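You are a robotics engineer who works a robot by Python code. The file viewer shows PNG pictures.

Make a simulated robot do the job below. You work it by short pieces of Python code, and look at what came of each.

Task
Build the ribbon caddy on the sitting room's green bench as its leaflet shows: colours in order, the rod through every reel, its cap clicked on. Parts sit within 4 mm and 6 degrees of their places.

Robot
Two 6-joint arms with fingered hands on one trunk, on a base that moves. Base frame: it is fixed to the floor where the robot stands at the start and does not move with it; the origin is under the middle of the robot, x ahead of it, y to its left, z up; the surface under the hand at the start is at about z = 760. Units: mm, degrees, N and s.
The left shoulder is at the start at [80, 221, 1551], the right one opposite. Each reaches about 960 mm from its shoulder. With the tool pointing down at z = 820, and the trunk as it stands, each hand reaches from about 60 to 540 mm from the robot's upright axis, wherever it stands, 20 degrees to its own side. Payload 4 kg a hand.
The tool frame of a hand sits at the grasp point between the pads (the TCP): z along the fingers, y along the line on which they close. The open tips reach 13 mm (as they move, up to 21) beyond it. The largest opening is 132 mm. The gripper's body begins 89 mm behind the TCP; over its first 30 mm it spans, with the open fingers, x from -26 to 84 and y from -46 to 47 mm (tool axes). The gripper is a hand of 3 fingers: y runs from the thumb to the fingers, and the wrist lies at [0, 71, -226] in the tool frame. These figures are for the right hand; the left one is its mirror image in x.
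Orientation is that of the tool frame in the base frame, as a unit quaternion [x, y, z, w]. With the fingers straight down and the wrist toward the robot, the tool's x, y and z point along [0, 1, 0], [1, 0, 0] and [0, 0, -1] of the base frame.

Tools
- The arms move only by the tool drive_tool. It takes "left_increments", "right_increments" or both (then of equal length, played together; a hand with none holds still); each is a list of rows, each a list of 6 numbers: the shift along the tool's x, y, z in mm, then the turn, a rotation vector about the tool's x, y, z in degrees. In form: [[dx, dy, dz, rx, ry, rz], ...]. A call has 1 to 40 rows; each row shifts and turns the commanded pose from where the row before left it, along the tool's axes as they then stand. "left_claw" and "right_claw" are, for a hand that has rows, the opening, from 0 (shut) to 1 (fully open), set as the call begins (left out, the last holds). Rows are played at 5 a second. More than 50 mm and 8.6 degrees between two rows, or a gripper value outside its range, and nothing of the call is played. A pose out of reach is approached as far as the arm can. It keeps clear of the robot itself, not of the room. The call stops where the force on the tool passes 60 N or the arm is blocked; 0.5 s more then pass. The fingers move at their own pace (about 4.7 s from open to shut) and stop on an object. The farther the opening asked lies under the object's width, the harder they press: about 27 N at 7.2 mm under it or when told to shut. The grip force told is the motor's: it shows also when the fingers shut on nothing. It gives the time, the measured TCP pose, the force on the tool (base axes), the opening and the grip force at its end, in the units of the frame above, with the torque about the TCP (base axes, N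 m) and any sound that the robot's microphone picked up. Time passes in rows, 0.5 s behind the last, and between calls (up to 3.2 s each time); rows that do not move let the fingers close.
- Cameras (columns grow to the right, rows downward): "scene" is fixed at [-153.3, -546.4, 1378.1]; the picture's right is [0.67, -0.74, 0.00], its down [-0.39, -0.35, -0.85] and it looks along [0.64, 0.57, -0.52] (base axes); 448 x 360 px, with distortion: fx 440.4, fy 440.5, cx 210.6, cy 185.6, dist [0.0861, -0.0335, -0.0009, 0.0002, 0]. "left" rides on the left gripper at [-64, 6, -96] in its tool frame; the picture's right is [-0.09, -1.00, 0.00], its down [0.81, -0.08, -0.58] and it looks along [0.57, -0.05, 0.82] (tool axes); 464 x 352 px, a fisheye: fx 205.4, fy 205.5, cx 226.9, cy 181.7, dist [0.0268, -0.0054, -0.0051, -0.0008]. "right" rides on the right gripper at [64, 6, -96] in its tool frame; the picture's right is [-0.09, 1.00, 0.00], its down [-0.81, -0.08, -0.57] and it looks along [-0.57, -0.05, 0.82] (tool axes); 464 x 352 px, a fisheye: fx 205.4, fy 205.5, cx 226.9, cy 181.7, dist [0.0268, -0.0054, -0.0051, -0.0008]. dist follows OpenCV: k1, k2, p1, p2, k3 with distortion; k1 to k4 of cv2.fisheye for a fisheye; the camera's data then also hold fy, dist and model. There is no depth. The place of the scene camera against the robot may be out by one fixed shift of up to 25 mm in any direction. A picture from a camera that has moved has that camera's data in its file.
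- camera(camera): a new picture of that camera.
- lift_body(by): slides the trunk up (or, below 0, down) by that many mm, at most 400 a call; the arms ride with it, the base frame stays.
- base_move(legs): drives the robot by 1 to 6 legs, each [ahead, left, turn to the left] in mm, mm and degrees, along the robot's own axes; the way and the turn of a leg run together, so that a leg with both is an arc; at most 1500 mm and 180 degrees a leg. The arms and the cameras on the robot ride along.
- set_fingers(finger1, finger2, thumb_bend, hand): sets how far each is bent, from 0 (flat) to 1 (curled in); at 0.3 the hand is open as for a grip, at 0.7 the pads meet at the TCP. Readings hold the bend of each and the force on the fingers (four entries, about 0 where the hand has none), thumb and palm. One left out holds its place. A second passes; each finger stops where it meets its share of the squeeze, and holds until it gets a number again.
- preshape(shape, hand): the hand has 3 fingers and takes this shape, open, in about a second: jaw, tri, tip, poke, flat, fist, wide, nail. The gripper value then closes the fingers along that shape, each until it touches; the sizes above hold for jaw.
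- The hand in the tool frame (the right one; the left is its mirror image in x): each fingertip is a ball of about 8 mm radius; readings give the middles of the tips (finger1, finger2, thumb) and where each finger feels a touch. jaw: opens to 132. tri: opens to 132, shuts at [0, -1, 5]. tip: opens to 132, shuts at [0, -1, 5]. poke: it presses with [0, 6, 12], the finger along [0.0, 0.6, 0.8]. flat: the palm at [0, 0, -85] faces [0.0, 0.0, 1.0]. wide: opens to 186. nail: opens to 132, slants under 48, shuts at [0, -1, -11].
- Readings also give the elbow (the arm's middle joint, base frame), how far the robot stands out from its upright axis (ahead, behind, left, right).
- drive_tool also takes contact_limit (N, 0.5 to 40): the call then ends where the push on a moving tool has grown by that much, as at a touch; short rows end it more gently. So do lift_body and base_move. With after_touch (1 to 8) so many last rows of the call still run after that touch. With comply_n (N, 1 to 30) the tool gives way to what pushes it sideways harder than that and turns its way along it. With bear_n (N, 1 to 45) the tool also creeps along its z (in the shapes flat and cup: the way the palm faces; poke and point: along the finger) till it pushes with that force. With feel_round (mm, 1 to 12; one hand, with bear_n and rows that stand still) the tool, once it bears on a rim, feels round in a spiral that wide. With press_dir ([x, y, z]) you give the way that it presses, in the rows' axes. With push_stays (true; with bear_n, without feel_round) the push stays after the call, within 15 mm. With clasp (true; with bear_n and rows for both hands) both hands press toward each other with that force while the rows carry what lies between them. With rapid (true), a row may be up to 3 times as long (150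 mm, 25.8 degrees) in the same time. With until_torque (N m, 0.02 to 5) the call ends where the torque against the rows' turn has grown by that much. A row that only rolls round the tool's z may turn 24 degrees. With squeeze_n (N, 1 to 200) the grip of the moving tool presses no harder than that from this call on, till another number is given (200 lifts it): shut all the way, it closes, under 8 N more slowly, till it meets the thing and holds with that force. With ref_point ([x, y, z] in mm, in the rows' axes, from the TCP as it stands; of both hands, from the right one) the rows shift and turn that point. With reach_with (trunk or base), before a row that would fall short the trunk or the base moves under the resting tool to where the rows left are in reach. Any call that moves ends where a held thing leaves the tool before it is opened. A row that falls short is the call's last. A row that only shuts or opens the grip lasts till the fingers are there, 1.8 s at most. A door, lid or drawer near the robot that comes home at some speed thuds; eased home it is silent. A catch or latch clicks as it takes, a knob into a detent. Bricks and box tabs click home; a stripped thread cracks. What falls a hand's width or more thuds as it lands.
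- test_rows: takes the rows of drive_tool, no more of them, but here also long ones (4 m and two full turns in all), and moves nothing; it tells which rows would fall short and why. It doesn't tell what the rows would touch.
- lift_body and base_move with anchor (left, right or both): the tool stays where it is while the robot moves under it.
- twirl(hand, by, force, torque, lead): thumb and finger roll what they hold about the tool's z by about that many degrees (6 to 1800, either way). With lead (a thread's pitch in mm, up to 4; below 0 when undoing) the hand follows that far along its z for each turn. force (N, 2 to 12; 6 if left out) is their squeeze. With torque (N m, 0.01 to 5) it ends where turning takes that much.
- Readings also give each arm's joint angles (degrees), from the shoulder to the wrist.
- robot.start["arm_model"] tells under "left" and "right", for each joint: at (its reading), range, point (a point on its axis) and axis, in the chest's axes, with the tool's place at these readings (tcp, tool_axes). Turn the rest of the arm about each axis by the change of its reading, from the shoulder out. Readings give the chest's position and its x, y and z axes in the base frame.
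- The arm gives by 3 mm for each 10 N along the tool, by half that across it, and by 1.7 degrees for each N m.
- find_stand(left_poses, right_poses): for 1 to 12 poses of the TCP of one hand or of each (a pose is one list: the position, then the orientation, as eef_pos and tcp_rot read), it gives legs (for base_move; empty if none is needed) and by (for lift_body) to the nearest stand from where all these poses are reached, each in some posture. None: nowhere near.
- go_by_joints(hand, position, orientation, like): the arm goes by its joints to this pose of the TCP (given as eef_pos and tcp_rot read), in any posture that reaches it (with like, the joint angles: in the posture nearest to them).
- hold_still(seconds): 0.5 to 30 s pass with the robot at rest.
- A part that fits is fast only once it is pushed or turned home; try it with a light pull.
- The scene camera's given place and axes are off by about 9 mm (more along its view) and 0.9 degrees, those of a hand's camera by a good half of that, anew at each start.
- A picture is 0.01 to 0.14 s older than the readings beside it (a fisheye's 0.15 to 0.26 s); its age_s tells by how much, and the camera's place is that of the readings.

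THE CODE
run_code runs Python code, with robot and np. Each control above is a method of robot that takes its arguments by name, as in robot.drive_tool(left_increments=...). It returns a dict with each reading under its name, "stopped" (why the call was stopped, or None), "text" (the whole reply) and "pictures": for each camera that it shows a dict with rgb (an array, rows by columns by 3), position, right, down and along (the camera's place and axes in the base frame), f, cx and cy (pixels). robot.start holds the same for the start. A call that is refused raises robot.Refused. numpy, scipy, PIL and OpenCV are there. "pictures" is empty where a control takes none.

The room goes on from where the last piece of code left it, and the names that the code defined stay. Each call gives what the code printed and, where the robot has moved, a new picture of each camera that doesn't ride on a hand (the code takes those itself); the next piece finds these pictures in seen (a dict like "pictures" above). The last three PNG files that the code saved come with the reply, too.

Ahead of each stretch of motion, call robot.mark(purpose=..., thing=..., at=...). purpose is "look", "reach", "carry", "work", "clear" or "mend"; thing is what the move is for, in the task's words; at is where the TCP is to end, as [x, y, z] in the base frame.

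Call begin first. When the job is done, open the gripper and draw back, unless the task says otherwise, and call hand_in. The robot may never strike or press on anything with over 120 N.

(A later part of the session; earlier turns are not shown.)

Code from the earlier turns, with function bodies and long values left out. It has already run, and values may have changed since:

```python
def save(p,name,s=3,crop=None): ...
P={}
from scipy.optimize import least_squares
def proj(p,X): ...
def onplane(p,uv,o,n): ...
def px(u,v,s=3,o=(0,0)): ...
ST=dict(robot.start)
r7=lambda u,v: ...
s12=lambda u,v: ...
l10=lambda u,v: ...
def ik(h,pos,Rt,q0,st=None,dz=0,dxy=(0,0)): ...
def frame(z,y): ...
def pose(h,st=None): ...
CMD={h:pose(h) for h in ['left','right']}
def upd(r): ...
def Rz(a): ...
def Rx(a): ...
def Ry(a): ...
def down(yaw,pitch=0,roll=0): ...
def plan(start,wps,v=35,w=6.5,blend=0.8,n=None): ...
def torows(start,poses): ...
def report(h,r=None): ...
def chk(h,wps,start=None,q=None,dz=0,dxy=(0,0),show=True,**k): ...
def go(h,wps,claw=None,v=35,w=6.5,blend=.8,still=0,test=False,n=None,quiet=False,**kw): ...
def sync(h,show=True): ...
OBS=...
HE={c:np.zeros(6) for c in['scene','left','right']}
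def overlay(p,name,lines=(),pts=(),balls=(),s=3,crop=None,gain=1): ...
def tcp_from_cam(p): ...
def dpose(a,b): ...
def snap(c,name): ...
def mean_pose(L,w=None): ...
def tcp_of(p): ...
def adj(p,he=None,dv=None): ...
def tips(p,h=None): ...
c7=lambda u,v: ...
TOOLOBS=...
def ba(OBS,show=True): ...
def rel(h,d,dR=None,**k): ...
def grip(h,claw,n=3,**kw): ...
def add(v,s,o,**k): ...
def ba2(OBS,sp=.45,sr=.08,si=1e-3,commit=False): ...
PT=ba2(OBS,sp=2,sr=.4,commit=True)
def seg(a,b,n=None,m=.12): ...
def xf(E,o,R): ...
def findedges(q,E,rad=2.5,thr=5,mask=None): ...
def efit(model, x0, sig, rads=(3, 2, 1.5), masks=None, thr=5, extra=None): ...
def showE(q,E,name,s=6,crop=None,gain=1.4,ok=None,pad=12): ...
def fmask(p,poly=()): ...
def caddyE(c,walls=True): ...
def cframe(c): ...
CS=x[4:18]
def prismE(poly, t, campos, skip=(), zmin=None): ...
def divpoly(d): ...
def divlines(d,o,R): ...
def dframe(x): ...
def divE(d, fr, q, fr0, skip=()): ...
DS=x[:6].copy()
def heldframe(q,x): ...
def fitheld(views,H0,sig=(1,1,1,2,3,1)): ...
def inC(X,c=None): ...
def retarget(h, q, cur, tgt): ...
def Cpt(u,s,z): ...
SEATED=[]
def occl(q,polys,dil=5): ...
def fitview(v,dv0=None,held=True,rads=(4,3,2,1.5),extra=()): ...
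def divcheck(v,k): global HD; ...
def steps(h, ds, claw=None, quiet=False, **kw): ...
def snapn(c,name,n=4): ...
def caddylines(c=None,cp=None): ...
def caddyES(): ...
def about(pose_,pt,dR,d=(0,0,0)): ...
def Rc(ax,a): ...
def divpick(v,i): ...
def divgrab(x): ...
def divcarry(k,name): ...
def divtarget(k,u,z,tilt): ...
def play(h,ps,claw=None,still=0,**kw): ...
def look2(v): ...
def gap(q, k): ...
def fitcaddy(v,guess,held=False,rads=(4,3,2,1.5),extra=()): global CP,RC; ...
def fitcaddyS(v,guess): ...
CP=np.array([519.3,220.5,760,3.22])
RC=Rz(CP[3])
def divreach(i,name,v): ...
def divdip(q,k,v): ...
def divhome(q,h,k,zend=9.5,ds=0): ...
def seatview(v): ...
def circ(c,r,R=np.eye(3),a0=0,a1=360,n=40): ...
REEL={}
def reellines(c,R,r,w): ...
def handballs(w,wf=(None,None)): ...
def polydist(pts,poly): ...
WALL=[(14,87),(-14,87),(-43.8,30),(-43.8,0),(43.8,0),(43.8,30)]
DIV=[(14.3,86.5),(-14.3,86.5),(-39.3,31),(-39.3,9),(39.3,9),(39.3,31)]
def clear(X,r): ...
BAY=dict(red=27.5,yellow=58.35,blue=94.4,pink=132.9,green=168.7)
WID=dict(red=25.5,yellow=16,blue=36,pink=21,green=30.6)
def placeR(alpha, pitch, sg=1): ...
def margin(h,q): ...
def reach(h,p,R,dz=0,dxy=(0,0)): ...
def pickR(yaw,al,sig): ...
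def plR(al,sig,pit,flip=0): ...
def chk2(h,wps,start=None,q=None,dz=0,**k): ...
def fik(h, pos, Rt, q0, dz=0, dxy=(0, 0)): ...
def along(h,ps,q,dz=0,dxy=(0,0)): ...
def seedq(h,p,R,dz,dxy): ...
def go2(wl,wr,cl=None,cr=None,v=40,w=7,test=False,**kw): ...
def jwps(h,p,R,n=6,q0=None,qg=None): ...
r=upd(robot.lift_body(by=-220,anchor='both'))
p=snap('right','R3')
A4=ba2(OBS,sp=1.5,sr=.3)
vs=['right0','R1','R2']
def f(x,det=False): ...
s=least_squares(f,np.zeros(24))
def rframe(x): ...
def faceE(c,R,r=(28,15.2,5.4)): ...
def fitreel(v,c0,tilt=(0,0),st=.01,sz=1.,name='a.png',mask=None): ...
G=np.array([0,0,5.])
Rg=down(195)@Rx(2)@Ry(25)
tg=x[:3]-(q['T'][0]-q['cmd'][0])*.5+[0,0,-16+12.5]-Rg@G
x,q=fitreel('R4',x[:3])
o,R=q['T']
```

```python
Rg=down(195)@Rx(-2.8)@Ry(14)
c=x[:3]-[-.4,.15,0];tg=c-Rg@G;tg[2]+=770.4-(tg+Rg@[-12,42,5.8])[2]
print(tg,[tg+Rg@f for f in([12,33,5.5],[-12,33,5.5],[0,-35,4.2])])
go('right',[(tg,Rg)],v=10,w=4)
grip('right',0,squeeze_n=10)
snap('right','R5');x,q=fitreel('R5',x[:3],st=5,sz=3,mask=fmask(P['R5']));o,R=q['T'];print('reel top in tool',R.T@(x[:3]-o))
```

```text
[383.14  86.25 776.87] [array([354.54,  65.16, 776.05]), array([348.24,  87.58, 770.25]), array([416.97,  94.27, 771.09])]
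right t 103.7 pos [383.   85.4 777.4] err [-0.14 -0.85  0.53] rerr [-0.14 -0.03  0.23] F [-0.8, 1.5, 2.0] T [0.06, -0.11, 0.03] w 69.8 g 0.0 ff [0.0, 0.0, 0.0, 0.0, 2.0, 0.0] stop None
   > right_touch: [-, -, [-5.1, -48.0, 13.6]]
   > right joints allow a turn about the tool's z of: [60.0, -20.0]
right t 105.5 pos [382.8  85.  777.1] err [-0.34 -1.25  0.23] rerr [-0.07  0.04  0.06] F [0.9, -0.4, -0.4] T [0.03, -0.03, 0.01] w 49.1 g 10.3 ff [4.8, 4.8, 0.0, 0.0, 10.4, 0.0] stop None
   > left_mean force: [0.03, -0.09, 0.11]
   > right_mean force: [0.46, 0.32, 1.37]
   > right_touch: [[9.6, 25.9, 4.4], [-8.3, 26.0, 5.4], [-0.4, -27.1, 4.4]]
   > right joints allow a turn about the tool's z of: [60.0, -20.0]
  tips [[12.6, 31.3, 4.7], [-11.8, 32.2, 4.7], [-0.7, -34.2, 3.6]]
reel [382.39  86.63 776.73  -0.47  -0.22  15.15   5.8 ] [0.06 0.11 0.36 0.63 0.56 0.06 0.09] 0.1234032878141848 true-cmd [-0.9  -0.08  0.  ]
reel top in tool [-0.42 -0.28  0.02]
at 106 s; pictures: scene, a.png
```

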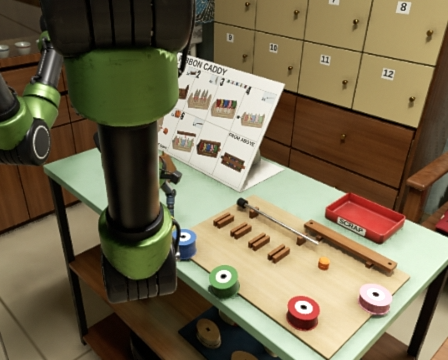

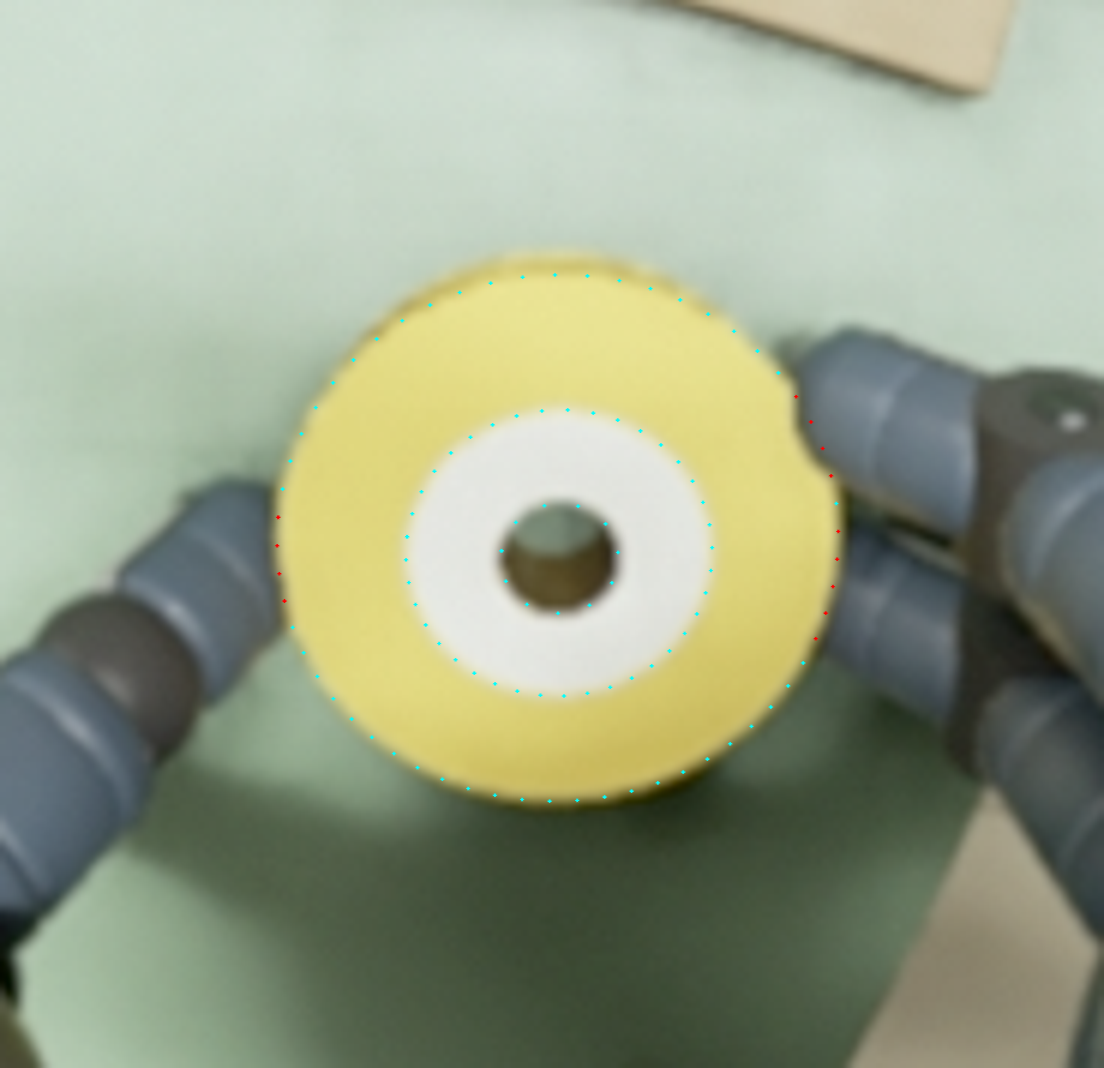

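```python
def hb(h,w,wf=(None,None)):
    # wf: opening of (camera-side finger, other finger) where they differ
    B=handballs(w,wf);B[[0,21,42],3]=7.3
    ex=[[x,7.5+(w if k is None else k)/2,10,5.5] for x,k in zip((-12,12),wf)]+[[0,-11-w/2,9,5.5]]
    B=np.r_[B,ex,[[0,10,-150,38],[0,35,-183,40],[0,71,-226,52]]]
    return B*[-1 if h=='right' else 1,1,1,1]
def reelplace(a,pit,sg=1):
    # tool orientation in the caddy's axes: reel axis a (tool) onto -sg*s, fingers near and raised by pit
    y=np.array([0,1.,0]);y=y-a*(a@y);y/=np.linalg.norm(y);A=np.stack([a,y,np.cross(a,y)],1)
    b=np.array([0,-sg,0.]);yb=np.array([-np.cos(np.radians(pit)),0,np.sin(np.radians(pit))]);return np.stack([b,yb,np.cross(b,yb)],1)@A.T
def lowest(n,a,c,pit,B,sg=1,mg=.5):
    R=reelplace(a,pit,sg);X=(B[:,:3]-c)@R.T
    for dz in range(0,70):
        Y=X+[0,BAY[n],45+dz]
        if min(clear(Y,B[:,3]),(Y[:,2]-B[:,3]).min()-3)>mg:return dz
    return 70
def placepose(n,a,c,pit,dz,sg=1): R=RC@reelplace(a,pit,sg);return (Cpt(0,BAY[n],45+dz)-R@c,R)
a=R.T@rframe(x)[1][:,2];c=R.T@(x[:3]-o)-8*a;print(a,c)
B=hb('right',49.5)
for pit in(-5,0,5,10,15,20,25):
    dz=lowest('yellow',a,c,pit,B);p0,R0_=CMD['right']
    wp=[(p0+[0,0,30],R0_,15),(placepose('yellow',a,c,pit,105)[0]+[-50,-60,0],placepose('yellow',a,c,pit,0)[1]),placepose('yellow',a,c,pit,100),placepose('yellow',a,c,pit,dz)]
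    print(pit,dz,along('right',plan(CMD['right'],wp),ST['right_joint angles']),along('right',plan(CMD['right'],wp),ST['right_joint angles'],dz=-50))
```

```text
[ 0.23  0.05 -0.97] [-2.29 -0.69  7.79]
-5 37 (array([ -34.28,   15.57,    0.  ,   65.28,   93.96,  -20.39, -199.51]), np.float64(-27.513652712883157)) (array([ -34.27,   13.89,    0.  ,   76.1 ,   70.21,  -21.7 , -174.11]), np.float64(-2.1132601458311058))
0 32 (array([ -34.01,   16.23,    0.  ,   64.41,   85.67,  -21.1 , -187.99]), np.float64(-15.987510208318383)) (array([ -34.  ,   14.51,    0.  ,   75.32,   63.92,  -23.57, -164.53]), np.float64(7.47395441653714))
5 27 (array([ -33.72,   16.99,    0.  ,   63.31,   78.51,  -22.36, -177.63]), np.float64(-5.625403637514779)) (array([ -33.7 ,   15.2 ,    0.  ,   74.35,   59.08,  -25.77, -156.4 ]), np.float64(15.601552127749954))
10 22 (array([ -33.4 ,   17.87,    0.  ,   61.97,   72.68,  -24.05, -168.64]), np.float64(3.36050270144446)) (array([ -33.39,   15.98,    0.  ,   73.18,   55.48,  -28.2 , -149.53]), np.float64(20.195648000413314))
15 26 (array([ -33.07,   18.35,    0.  ,   62.66,   64.84,  -26.76, -157.3 ]), np.float64(14.702272016514002)) (array([ -33.06,   16.65,    0.  ,   73.59,   50.83,  -31.73, -141.29]), np.float64(20.25155838648911))
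20 31 (array([ -32.73,   18.9 ,    0.  ,   63.33,   58.77,  -30.02, -147.68]), np.float64(22.024527081561395)) (array([ -32.71,   17.4 ,    0.  ,   73.96,   47.41,  -35.55, -134.2 ]), np.float64(20.27263735548044))
25 36 (array([ -32.37,   19.55,    0.  ,   63.74,   54.43,  -33.58, -139.78]), np.float64(24.51329172868799)) (array([ -32.36,   18.18,    0.  ,   74.18,   45.  ,  -39.45, -128.09]), np.float64(20.340422673725158))
at 106 s; pictures: none, as the robot has not moved
```

```python
def pathclear(h,wp,B,start=None,**k):
    ps=plan(start or CMD[h],wp,v=10,w=3);return min(clear(inC(p+B[:,:3]@R.T),B[:,3]) for p,R in ps),min((p[2]+B[:,:3]@R[2]-B[:,3]).min()-760 for p,R in ps)
pit=12;p0,R0_=CMD['right'];pp=lambda dz:placepose('yellow',a,c,pit,dz)
wp=[(p0+[0,0,35],R0_,15),(pp(100)[0]+[-25,-60,0],pp(0)[1]),pp(95),(*pp(74),15)]
print(pathclear('right',wp+[pp(24)],B))
robot.mark(purpose='carry',thing='yellow reel',at=[float(k) for k in pp(20)[0]])
go('right',wp)
def heldreel(v,n,a,c):
    p=snap('right',v);q=adj(p);o,R=q['T'];F=frame(a,[0,1,0]);top=c+a*WID[n]/2
    fr=lambda x:(o+R@(top+x[:3]),R@F@Rx(x[3])@Ry(x[4]))
    x=efit(lambda x:[(q,faceE(*fr(x),r=(28,15.2,5.8)))],np.zeros(5),[2,2,2,4,4],rads=(5,3,2,1.5),masks=[fmask(p) if n!='blue' else None]);print('in hand',x,efit.res)
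    a=R.T@fr(x)[1][:,2];c=top+x[:3]-a*WID[n]/2
    return a,c
def reelview(v,n,a,c,fit=True):
    p=P[v];q=adj(p);o,R=q['T'];L=lambda:reellines(o+R@c,R@frame(a,[0,1,0]),28,WID[n])
    if fit:q,E,ok=fitview(v,DVR,held=False,extra=[np.concatenate(L())]+[np.concatenate(reellines(Cpt(0,BAY[k],45),RC@Rx(90),28,WID[k])) for k in PLACED]);o,R=q['T']
    print('reel against its seat',inC(o+R@c)-[0,BAY[n],45],'axis',RC.T@R@a)
    dl=sum([divlines(DS,Cpt(0,CS[4+i],86),RC) for i in SEATED],[])
    overlay(q,'a.png',lines=L()+dl+caddylines()[8:],s=5,crop=(100,20,360,290),gain=1.5)
    overlay(adj(snap('left','L'+v)),'b.png',lines=L()+caddylines()[8:],s=6,crop=(140,130,300,340),gain=1.5);return q
PLACED=[];DVR=np.zeros(6)
a,c=heldreel('R6','yellow',a,c);q=reelview('R6','yellow',a,c,fit=False)
```

```text
(np.float64(1.167913791346784), np.float64(5.143685776983602))
right t 110.4 pos [515.5 270.9 877.4] err [-0.63  0.28 -1.26] rerr [-0.17 -0.13  0.04] F [0.3, 0.5, 0.6] T [0.0, -0.01, -0.01] w 49.3 g 10.2 ff [4.9, 4.8, 0.1, 0.0, 9.8, 0.1] stop None
   > right_touch: [[8.2, 25.5, 3.9], [-9.2, 26.3, 5.0], [0.1, -28.9, 4.1]]
   > right joints allow a turn about the tool's z of: [150.0, -10.0]
in hand [-0.16 -0.16 -0.02 -0.15  0.4 ] 0.15749413156309452
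reel against its seat [-0.64 -0.17 73.31] axis [-0.   -1.    0.01]
at 110 s; pictures: scene, a.png, b.png
```

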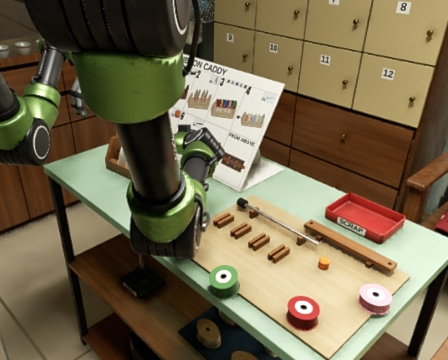

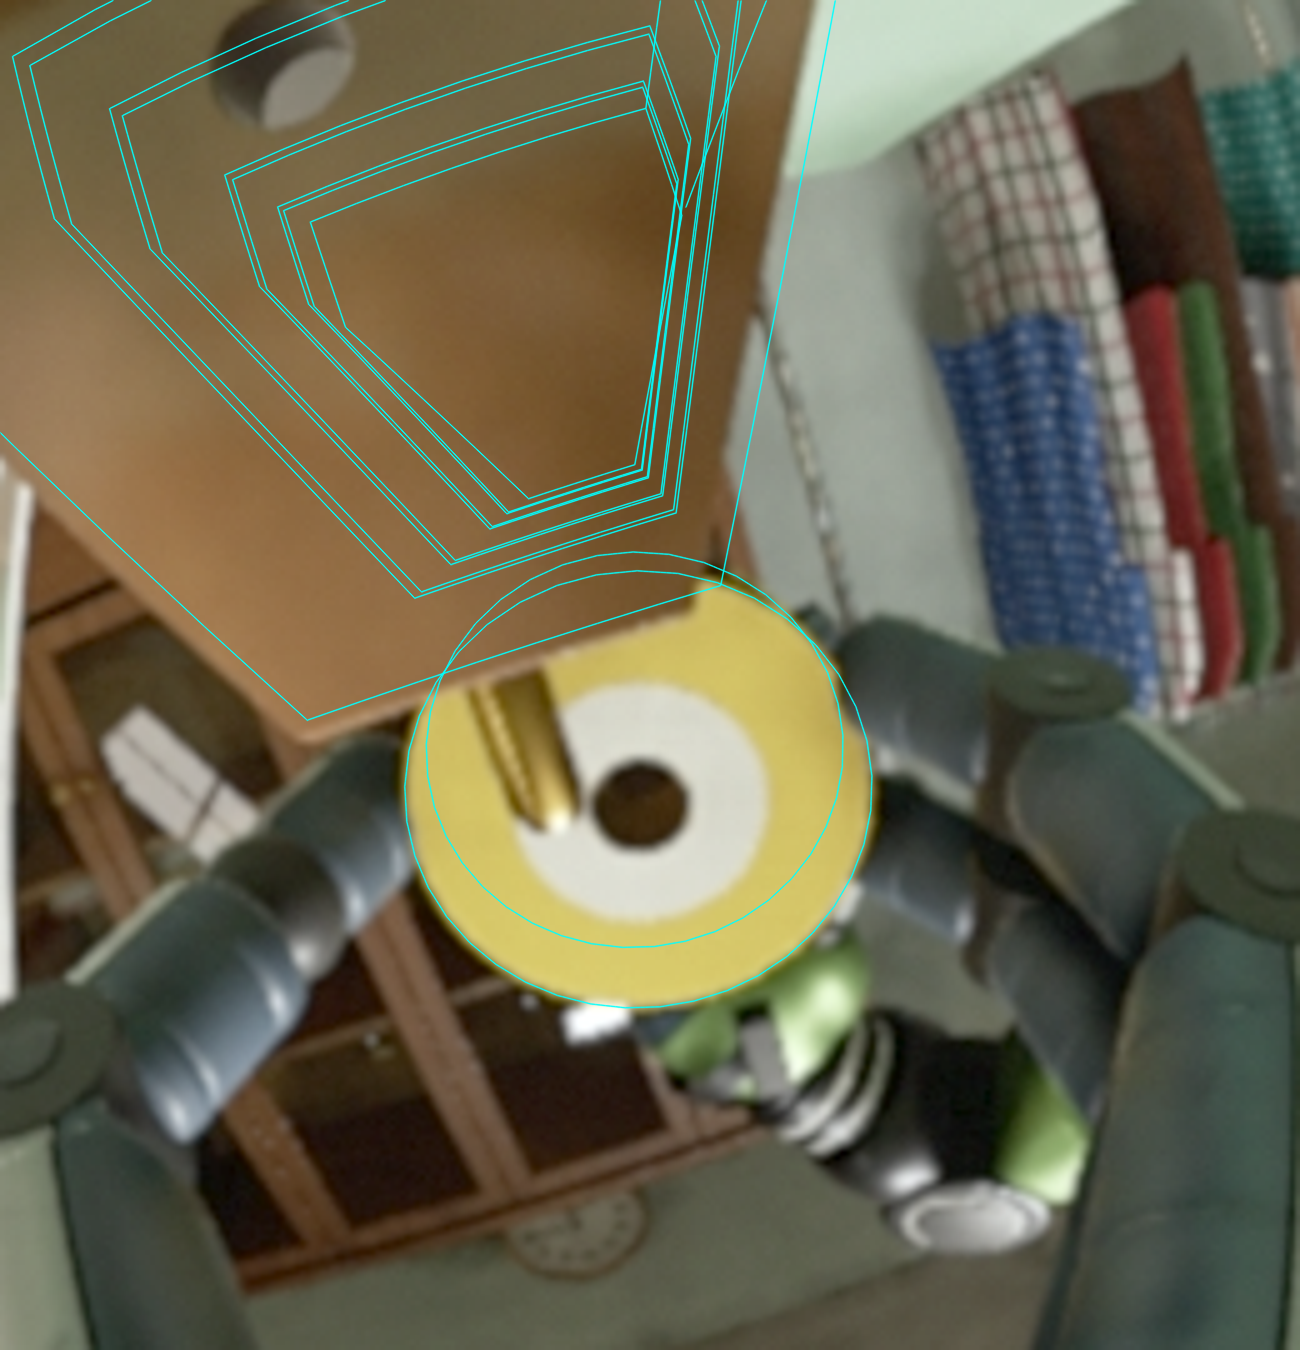

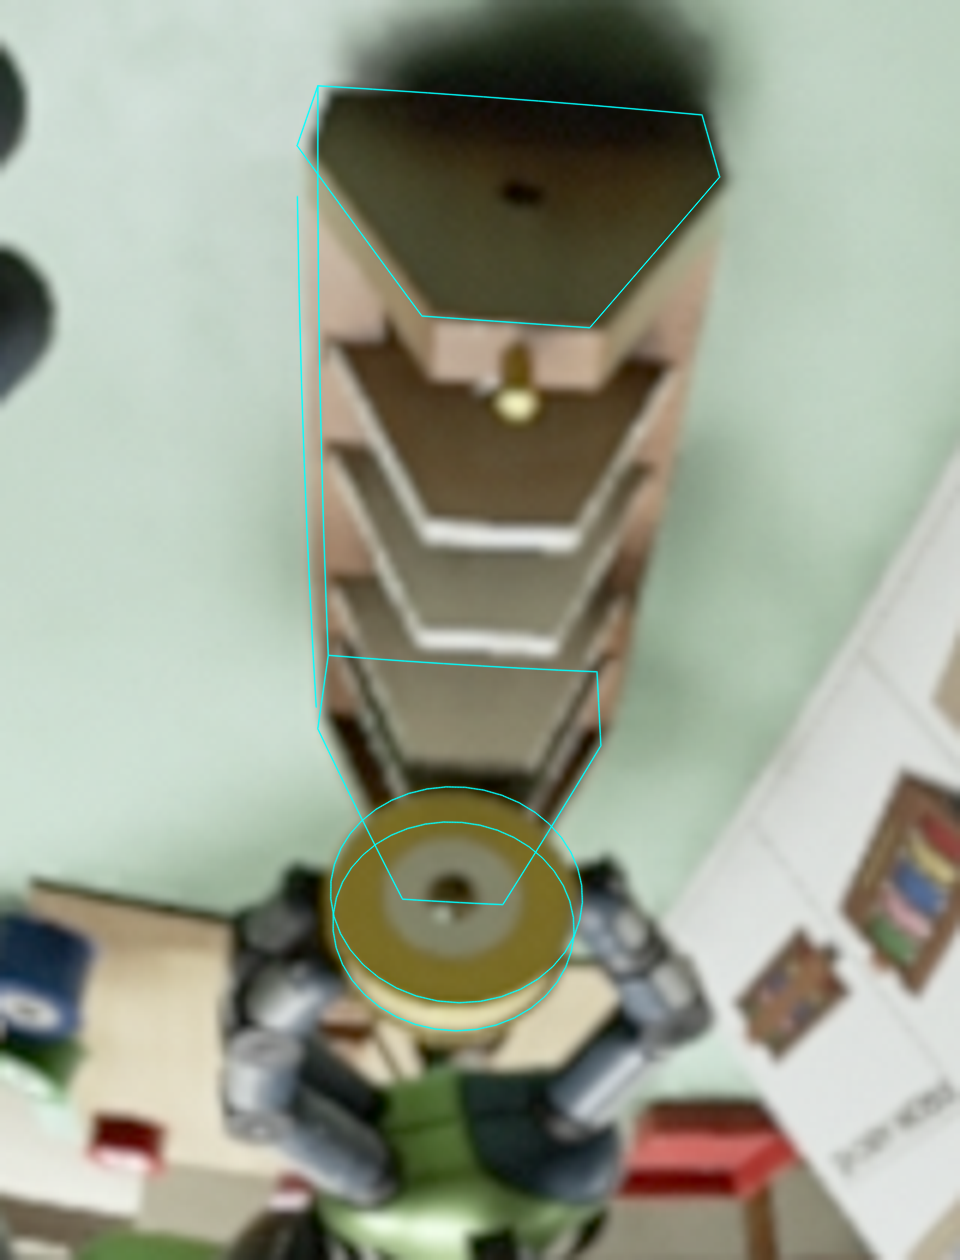

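```python
def wallE(s,bottom=False):
    W,tw,zs,zt=43.8,14,29.8,86.8
    E=[seg([W,s,zs],[tw,s,zt],25,.05),seg([-W,s,zs],[-tw,s,zt],25,.05),seg([-tw,s,zt],[tw,s,zt],14),seg([W,s,0],[W,s,zs],8),seg([-W,s,0],[-W,s,zs],8)]
    if bottom:E.append(seg([-W,s,0],[W,s,0],25))
    return np.concatenate(E)
def holeE(s,z=45,r=4.5,u=0): return circ([u,s,z],r,Rx(90),n=24)
p=P['R6'];pts=[Cpt(14,0,86.8),Cpt(-14,0,86.8),Cpt(0,0,45)];uv=[px(*k,5,(100,20)) for k in[(305,740),(695,612),(285,58)]]
d0=least_squares(lambda d:np.r_[(proj(adj(p,None,d),pts)-uv).ravel(),d/([2]*3+[.3]*3)],np.zeros(6)).x
mod=lambda x:[(adj(p,None,x[:6]),xf(np.r_[wallE(0),holeE(0,x[6],x[7],x[8])],*cframe(CP)))]
x=efit(mod,np.r_[d0,45,4.5,0],[2]*3+[.3]*3+[1,1,.2],rads=(4,3,2,1.5));print(x,efit.sd,efit.res);p['dv']=x[:6]
showE(*mod(x)[0],'a.png',ok=efit.M[0][2]);q=adj(p);o,R=q['T'];print('reel',inC(o+R@c)-[0,BAY['yellow'],45],RC.T@R@a,dpose(q['T'],p['cmd']))
pl=P['LR6']
def leftE():
    return np.concatenate([wallE(198.8),seg([-43.8,187,30],[-43.8,60,30],20),seg([43.8,187,30],[43.8,60,30],20),seg([-14,187,86.8],[14,187,86.8])]+[seg([-14,s+e,86],[14,s+e,86]) for s in CS[6:8] for e in(-2,2)])
mod=lambda x:[(adj(pl,None,x[:6]),xf(leftE(),*cframe(CP)))]
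x=efit(mod,[-1.5,1,0,0,0,0],[2]*3+[.3]*3);print(x,efit.res);pl['dv']=x;QL=adj(pl)
x=efit(lambda x:[(QL,faceE(Cpt(x[0],BAY['yellow']+8+x[1],45+x[2]),RC@Rx(90)))],inC(o+R@c)-[0,BAY['yellow'],45],[3,3,.7]);print('reel by left',x,efit.sd)
showE(QL,np.r_[mod(pl['dv'])[0][1],faceE(Cpt(x[0],BAY['yellow']+8+x[1],45+x[2]),RC@Rx(90))],'b.png');
```

```text
[-1.96 -1.37 -1.19 -0.06 -0.32 -0.18 44.36  4.76  0.01] [0.28 0.36 0.2  0.24 0.11 0.28 0.19 0.05 0.08] 0.11468931116455051
reel [-2.65 -1.42 72.11] [-0.   -1.    0.01] [-2.78 -1.6  -1.92 -0.16 -0.4  -0.15]
[-2.58 -0.49 -0.6   0.27 -0.04  0.29] 0.21601813663115432
reel by left [-3.03 -2.58 72.06] [0.11 0.74 0.4 ]
at 110 s; pictures: a.png, b.png
```

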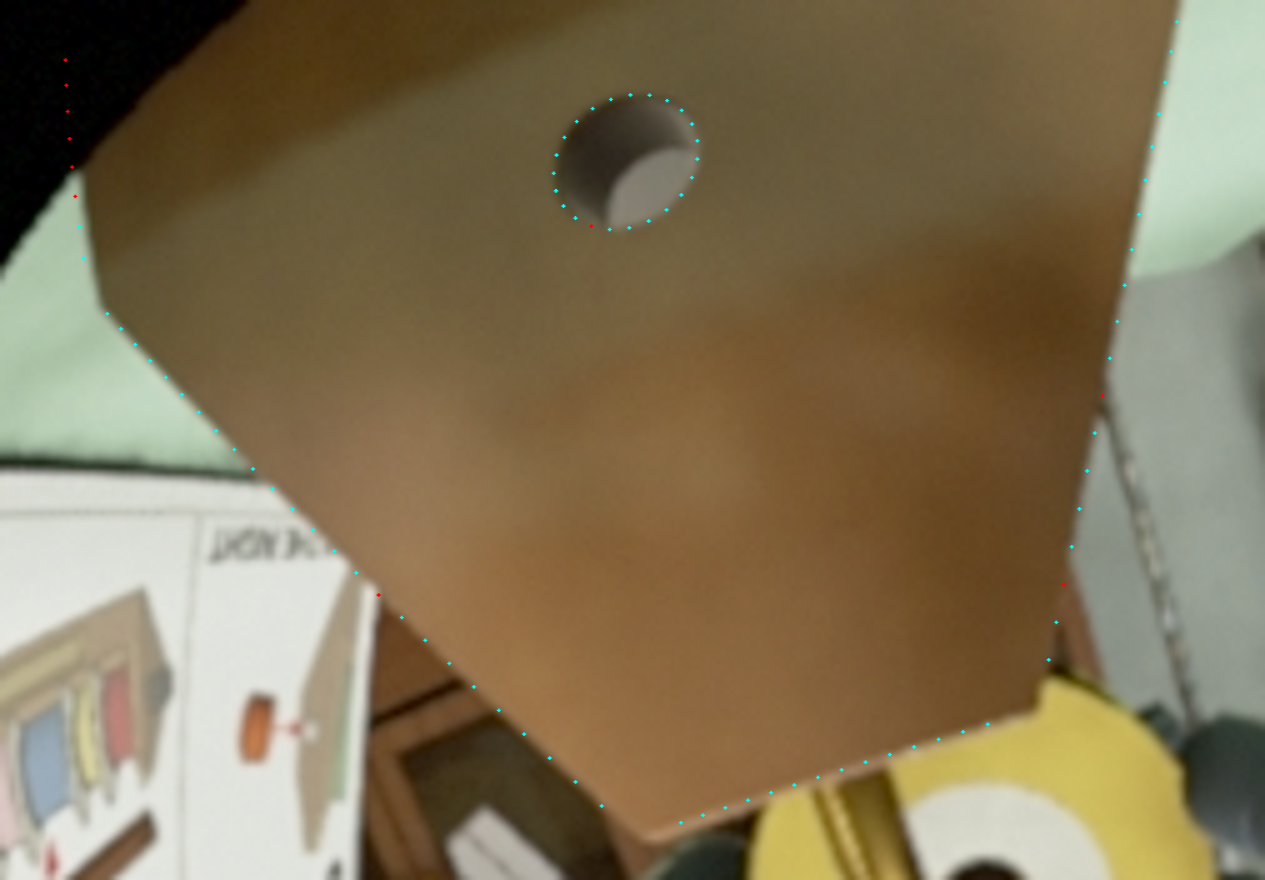

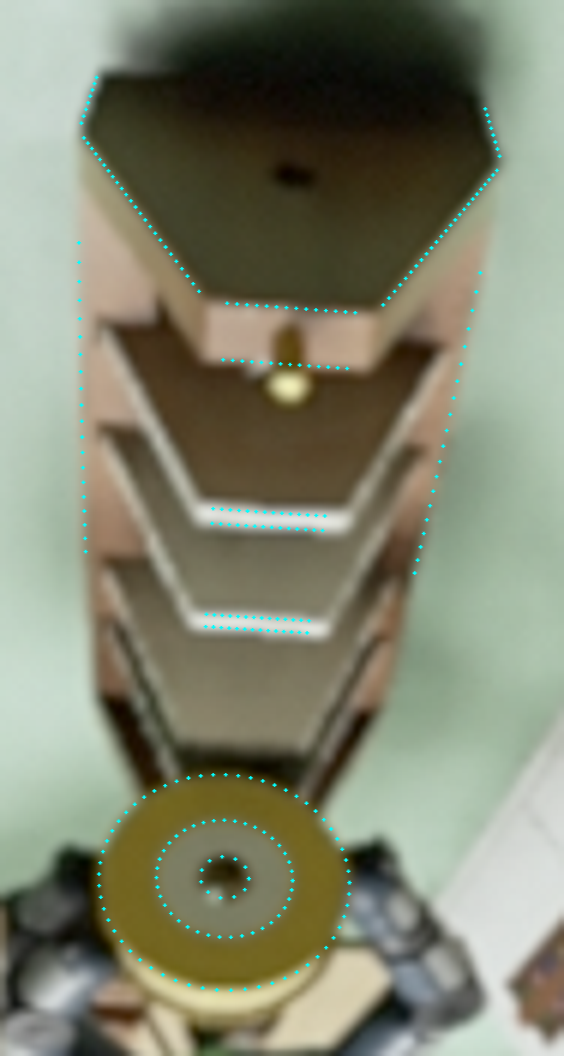

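```python
OFF=np.array([2.8,1.8,1.9]);DVR=np.array([-2,-1.4,-1.2,-.06,-.3,-.15])
pp=lambda dz:(placepose('yellow',a,c,pit,dz)[0]+OFF,placepose('yellow',a,c,pit,dz)[1])
r=play('right',[pp(z) for z in [73,71,68]+list(np.linspace(63,28,8))+[25,23,21.5,20]],contact_limit=2.5)
snap('right','R7');save(snap('left','LR7'),'b.png',s=6,crop=(140,130,300,340));print(inC(pose('right')[0]+pose('right')[1]@c-OFF)-[0,BAY['yellow'],45])
```

```text
right t 113.8 pos [517.4 272.9 826.6] err [-1.34  0.51  0.16] rerr [-0.14 -0.02  0.04] F [0.3, -0.9, -0.6] T [0.01, -0.03, -0.01] w 49.3 g 10.2 ff [4.9, 4.7, 0.0, 0.0, 10.0, 0.0] stop None
   > right_touch: [[8.5, 25.9, 3.5], [-9.4, 26.1, 5.6], [-0.2, -28.4, 3.5]]
   > right joints allow a turn about the tool's z of: [0.0, 0.0]
[-1.32  0.59 20.14]
at 114 s; pictures: scene, b.png
```

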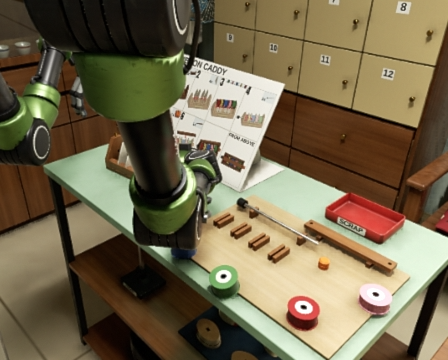

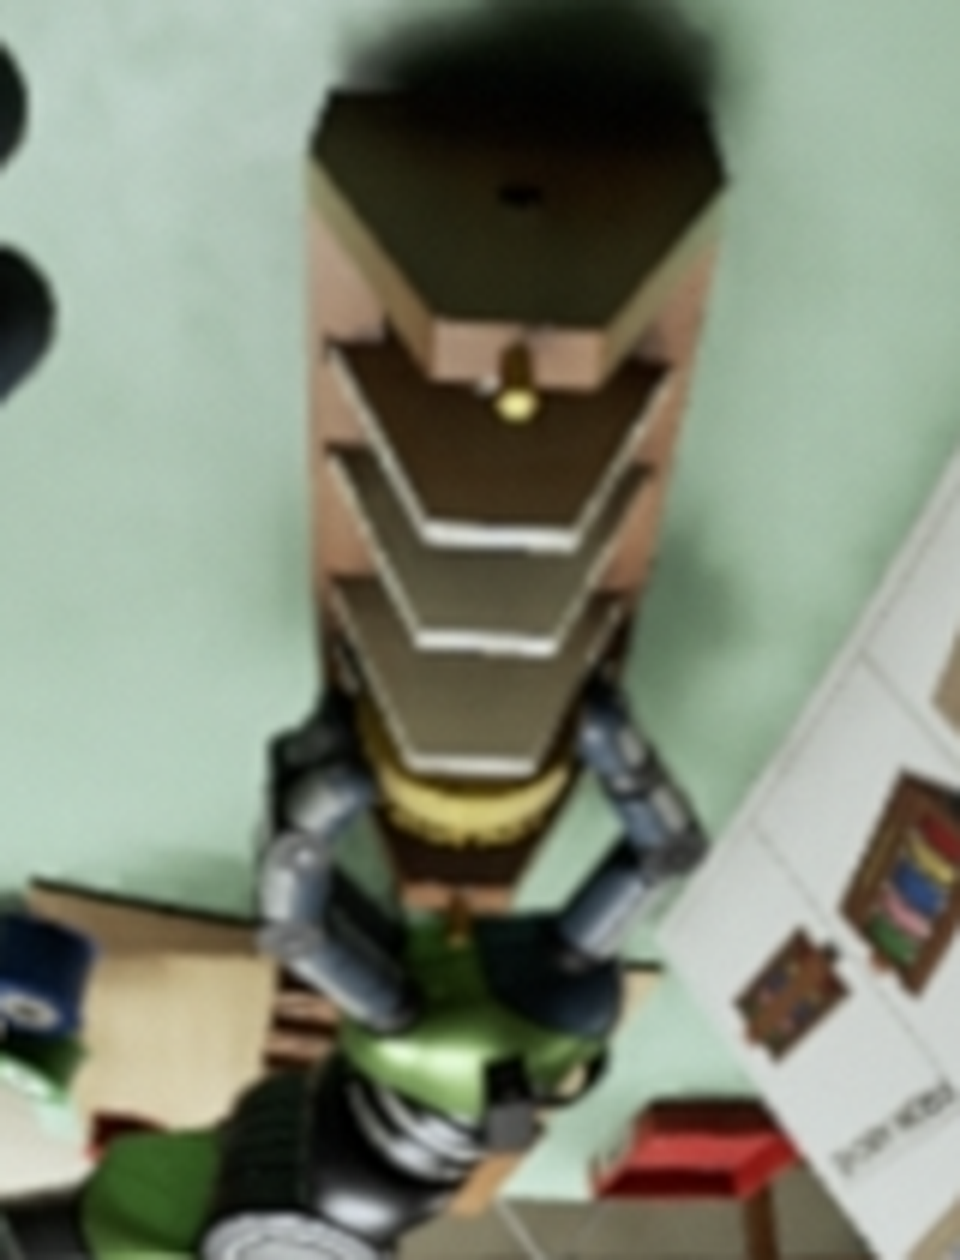

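```python
WID=dict(red=27.5,yellow=18,blue=38,pink=23,green=32.6)
robot.mark(purpose='clear',thing='yellow reel',at=[510,215,890])
grip('right',.52,n=2)
PLACED.append('yellow')
Rg=pickR(193,33,1);cb=REEL['blue'][:3]+[1,1.5,-1.5-38+19.5]-Rg@G
p0,R0_=CMD['right']
wp=[(p0+RC@[0,-12,40],R0_,20),(p0+RC@[-5,-60,65],R0_),(cb+[0,0,50]-Rg[:,2]*40,Rg),(cb+[0,0,10]-Rg[:,2]*40,Rg,20)]
print(pathclear('right',wp,hb('right',70)),along('right',plan(CMD['right'],wp),ST['right_joint angles']));go('right',wp,test=True);
save(snap('left','LR8'),'b.png',s=6,crop=(140,130,300,340))
```

```text
right t 115.1 pos [517.7 273.2 826.4] err [-1.04  0.81 -0.04] rerr [-0.02 -0.12  0.04] F [-0.3, 0.0, 0.2] T [0.01, 0.01, -0.02] w 68.1 g 0.1 ff [0.0, 0.0, 0.0, 0.1, 0.0, 0.0] stop None
   > left_mean force: [-0.07, 0.08, 0.08]
   > right_mean force: [0.1, 0.15, 0.02]
   > right joints allow a turn about the tool's z of: [0.0, 0.0]
  tips [[11.9, 41.4, 5.5], [-11.6, 42.2, 4.5], [0.0, -42.6, 4.0]]
(np.float64(10.907944340549854), np.float64(14.145558438960165)) (array([ -69.73,    7.78,    0.  ,   84.6 ,  -65.18, -101.63, -154.56]), np.float64(7.567076527769558))
29 every row is in reach
right fingertips at the last pose, as now bent (base frame): [[299.0, -3.0, 826.0], [296.0, 10.0, 806.0], [380.0, 23.0, 817.0]]
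at 115 s; pictures: scene, b.png
```

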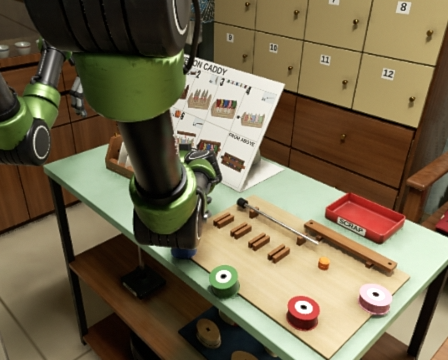

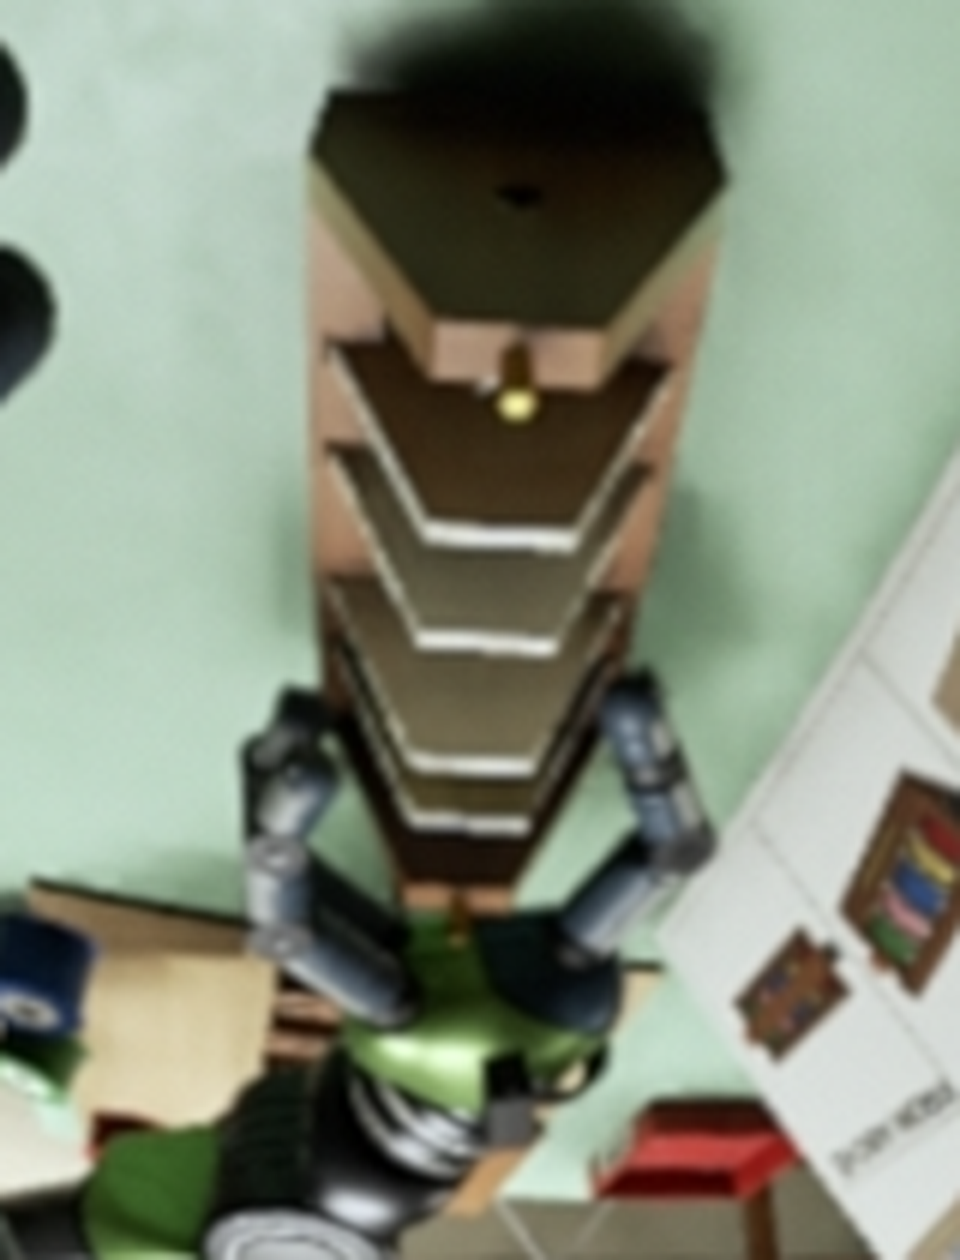

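```python
robot.mark(purpose='reach',thing='blue reel',at=[float(k) for k in cb])
go('right',wp,claw=.58,v=40,w=7.5)
snap('right','R8');x,q=fitreel('R8',REEL['blue'][:3]+[1,1.5,-1.5],st=3,sz=2);save(P['R8'],'b.png')
```

```text
right t 120.8 pos [337.4  18.1 818.7] err [-0.87  1.25 -0.56] rerr [-0.12 -0.16  0.01] F [0.0, -0.4, -0.1] T [-0.03, 0.01, -0.01] w 75.7 g 0.1 ff [0.1, 0.0, 0.0, 0.0, 0.1, 0.1] stop None
   > right joints allow a turn about the tool's z of: [30.0, -20.0]
reel [348.   -20.06 802.15   0.06   0.02  15.32   5.61] [0.1  0.23 0.39 0.45 0.46 0.08 0.12] 0.17095249382284725 true-cmd [-0.81  0.86 -0.95]
at 121 s; pictures: scene, a.png, b.png
```

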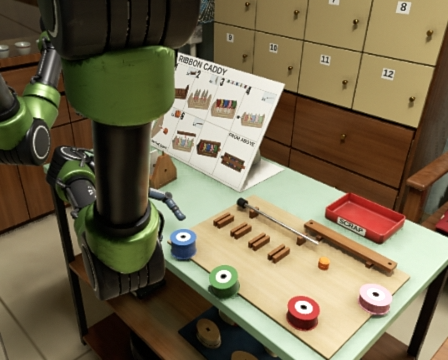

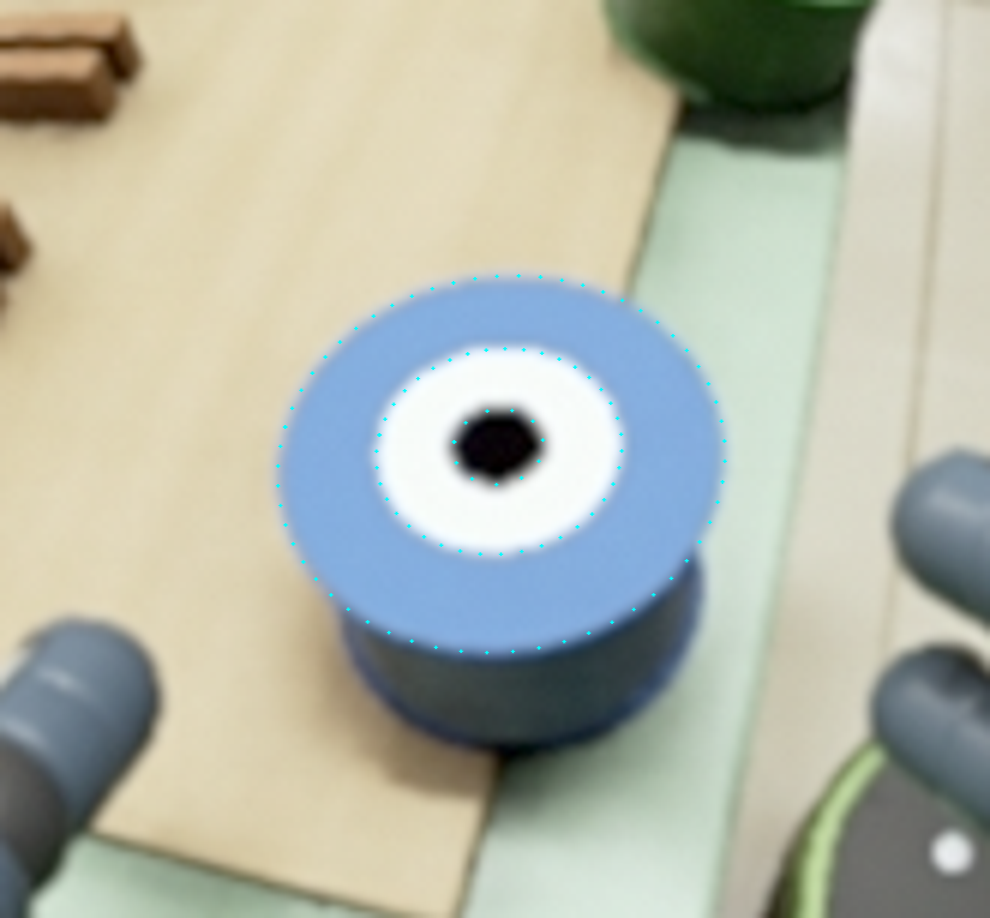

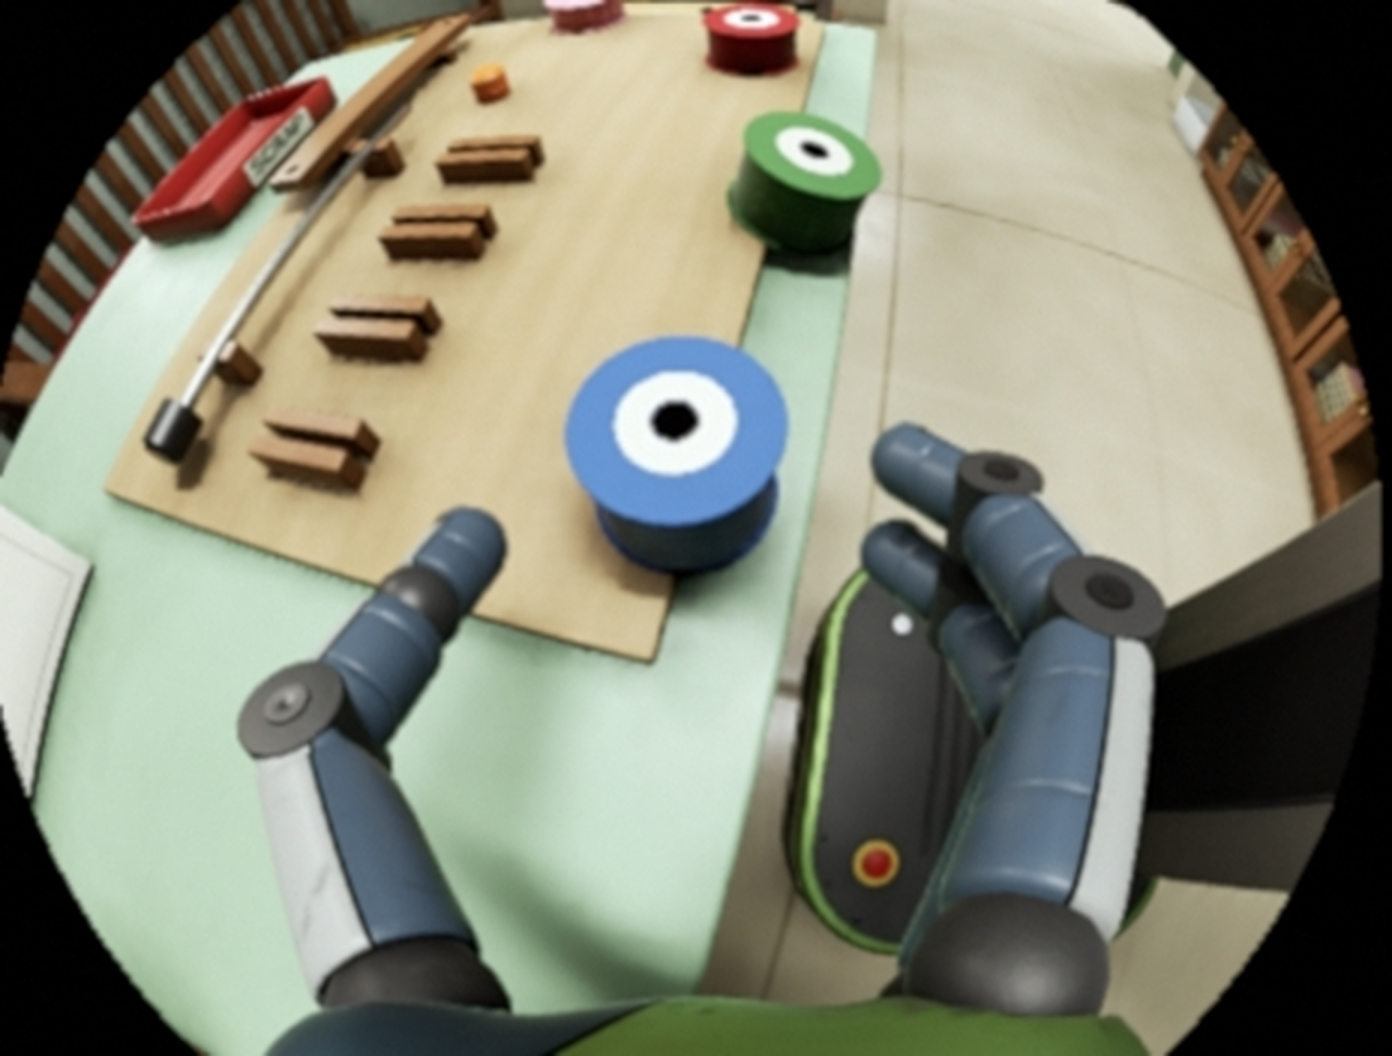

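```python
def reelgrab(x,q,Rg,depth,bias=(0,0,0)):
    tg=x[:3]-(q['T'][0]-q['cmd'][0])*.7-rframe(x)[1][:,2]*depth-Rg@G+bias
    go('right',[(tg-Rg[:,2]*12+[0,0,3],Rg,18),(tg,Rg,8)]);return tg
def reelcarry(n,a,c,pit,via,w=50,test=False,wf=(None,None)):
    p0,R0_=CMD['right'];pp=lambda dz:(placepose(n,a,c,pit,dz)[0]+OFF,placepose(n,a,c,pit,dz)[1])
    wp=[(p0+[0,0,35],R0_,15)]+via+[(pp(105)[0]+RC@[-15,-BAY[n]-20,0],pp(0)[1]),pp(97),(*pp(75),15)]
    cl=pathclear('right',[(k[0]-OFF,k[1]) for k in wp],hb('right',w,wf));al=along('right',plan(CMD['right'],wp+[pp(5)]),ST['right_joint angles']);print(cl,al)
    if test: go('right',wp,v=42,w=7.5,test=True);return pp
    assert cl[0]>0
    robot.mark(purpose='carry',thing=n+' reel',at=[float(k) for k in pp(8)[0]]);go('right',wp,v=42,w=7.5);return pp
reelgrab(x,q,Rg,19,[.6,0,0]);grip('right',0,squeeze_n=12)
a=Rg.T@[0,0,1];c=G.copy();a,c=heldreel('R9','blue',a,c);print(a,c,[(pit,lowest('blue',a,c,pit,hb('right',ST['right_grip_width']))) for pit in(0,5,10,15,20)])
if min(ST['right_finger forces'][:2])>3:
    pit=6;pp=reelcarry('blue',a,c,pit,[])
    a,c=heldreel('R10','blue',a,c)
    def reelview(v,n,a,c,fit=True):
        p=P[v];p['dv']=DVR;q=adj(p);o,R=q['T'];L=lambda:reellines(o+R@c,R@frame(a,[0,1,0]),28,WID[n])
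        # outlines of the plates between the camera and the reel
        sc=inC(q['position'])[1];E=[]
        for poly,s0,s1 in[(WALL,0,11.8)]+[(DIV,s-2,s+2) for s in CS[4:8]]:
            if s1<BAY[n] and s0>sc+8:
                w1,z1=poly[2];w0,z0=poly[1]
                E+=[seg([sg*w1,s0,z1],[sg*w0,s0,z0-.3],16,.1) for sg in(1,-1)]+[seg([w0,s,z0-.3],[-w0,s,z0-.3],14) for s in(s0,s1)]
        E=xf(np.concatenate(E),*cframe(CP))
        if fit:
            p['dv']=efit(lambda x:[(adj(p,None,x),E)],DVR,[1.5]*3+[.2]*3,rads=(6,4,2.5,1.5));q=adj(p);o,R=q['T'];print('dv',p['dv'],efit.sd,efit.res)
        e=inC(o+R@c)-[0,BAY[n],45];print('reel against its seat',e,'axis',RC.T@R@a,'cmd-true',p['cmd'][0]-o)
        showE(q,np.r_[E,faceE(o+R@(c+a*WID[n]/2),R@frame(a,[0,1,0]))],'a.png',s=4)
        pl=snap('left','L'+v);ql=dict(QL);ql['rgb']=pl['rgb']
        md=lambda x:[(ql,faceE(Cpt(x[0],BAY[n]+x[1],45+x[2])-R@a*WID[n]/2,frame(R@a,[0,0,1])))]
        x=efit(md,e,[3,3,.7]);print('reel by left',x,efit.sd);showE(ql,np.r_[md(x)[0][1],xf(leftE(),*cframe(CP))],'b.png',pad=25)
        return q
    q=reelview('R10','blue',a,c)
```

```text
right t 122.3 pos [348.5 -16.4 787.3] err [0.28 0.15 0.76] rerr [-0.04  0.03 -0.18] F [0.0, 0.2, -0.3] T [0.01, 0.01, 0.01] w 75.7 g 0.1 ff [0.0, 0.1, 0.0, 0.0, 0.0, 0.1] stop None
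   > right joints allow a turn about the tool's z of: [40.0, -20.0]
right t 124.2 pos [348.7 -16.6 787.2] err [ 0.48 -0.05  0.66] rerr [ 0.04 -0.03 -0.13] F [0.4, -1.0, -0.4] T [0.0, 0.0, -0.01] w 49.9 g 11.9 ff [5.2, 5.7, 0.0, 0.0, 10.8, 0.1] stop None
   > left_mean force: [-0.03, -0.07, -0.05]
   > right_mean force: [-0.23, 0.02, 0.09]
   > right_touch: [[11.0, 28.2, 4.1], [-10.9, 27.8, 5.1], [0.1, -27.2, 3.6]]
   > right joints allow a turn about the tool's z of: [40.0, -20.0]
  tips [[12.1, 32.9, 5.5], [-11.7, 34.1, 4.8], [0.5, -33.1, 2.9]]
in hand [ 0.42  0.65 -1.85 -0.16  0.05] 0.13842624560432304
[ 0.84  0.   -0.55] [0.43 0.6  3.16] [(0, 4), (5, 2), (10, 2), (15, 5), (20, 8)]
(np.float64(28.998782301636467), np.float64(8.71055408378902)) (array([ -45.8 ,   31.19,    0.  ,   61.7 ,   -5.81,  -48.12, -121.61]), np.float64(15.459545737737415))
right t 129.8 pos [516.4 313.8 885. ] err [-1.37 -1.44  0.3 ] rerr [-0.22 -0.04  0.18] F [0.4, -0.4, 0.0] T [-0.02, -0.05, 0.0] w 50.4 g 12.2 ff [5.2, 5.8, 0.0, 0.0, 11.1, 0.1] stop None
   > right_touch: [[11.0, 28.0, 4.4], [-11.2, 28.4, 5.2], [0.2, -27.0, 3.0]]
   > right joints allow a turn about the tool's z of: [120.0, -30.0]
in hand [-0.02  0.05 -0.15 -0.49  0.33] 0.24694238304631483
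dv [-2.84 -3.26 -1.29  0.14 -0.13 -0.34] [0.2  0.13 0.16 0.18 0.14 0.14] 0.21622381814877337
reel against its seat [-0.96 -1.76 75.94] axis [-0.01 -1.    0.01] cmd-true [3.79 3.56 0.97]
reel by left [-0.61 -2.57 75.15] [0.11 0.61 0.38]
at 130 s; pictures: scene, a.png, b.png
```

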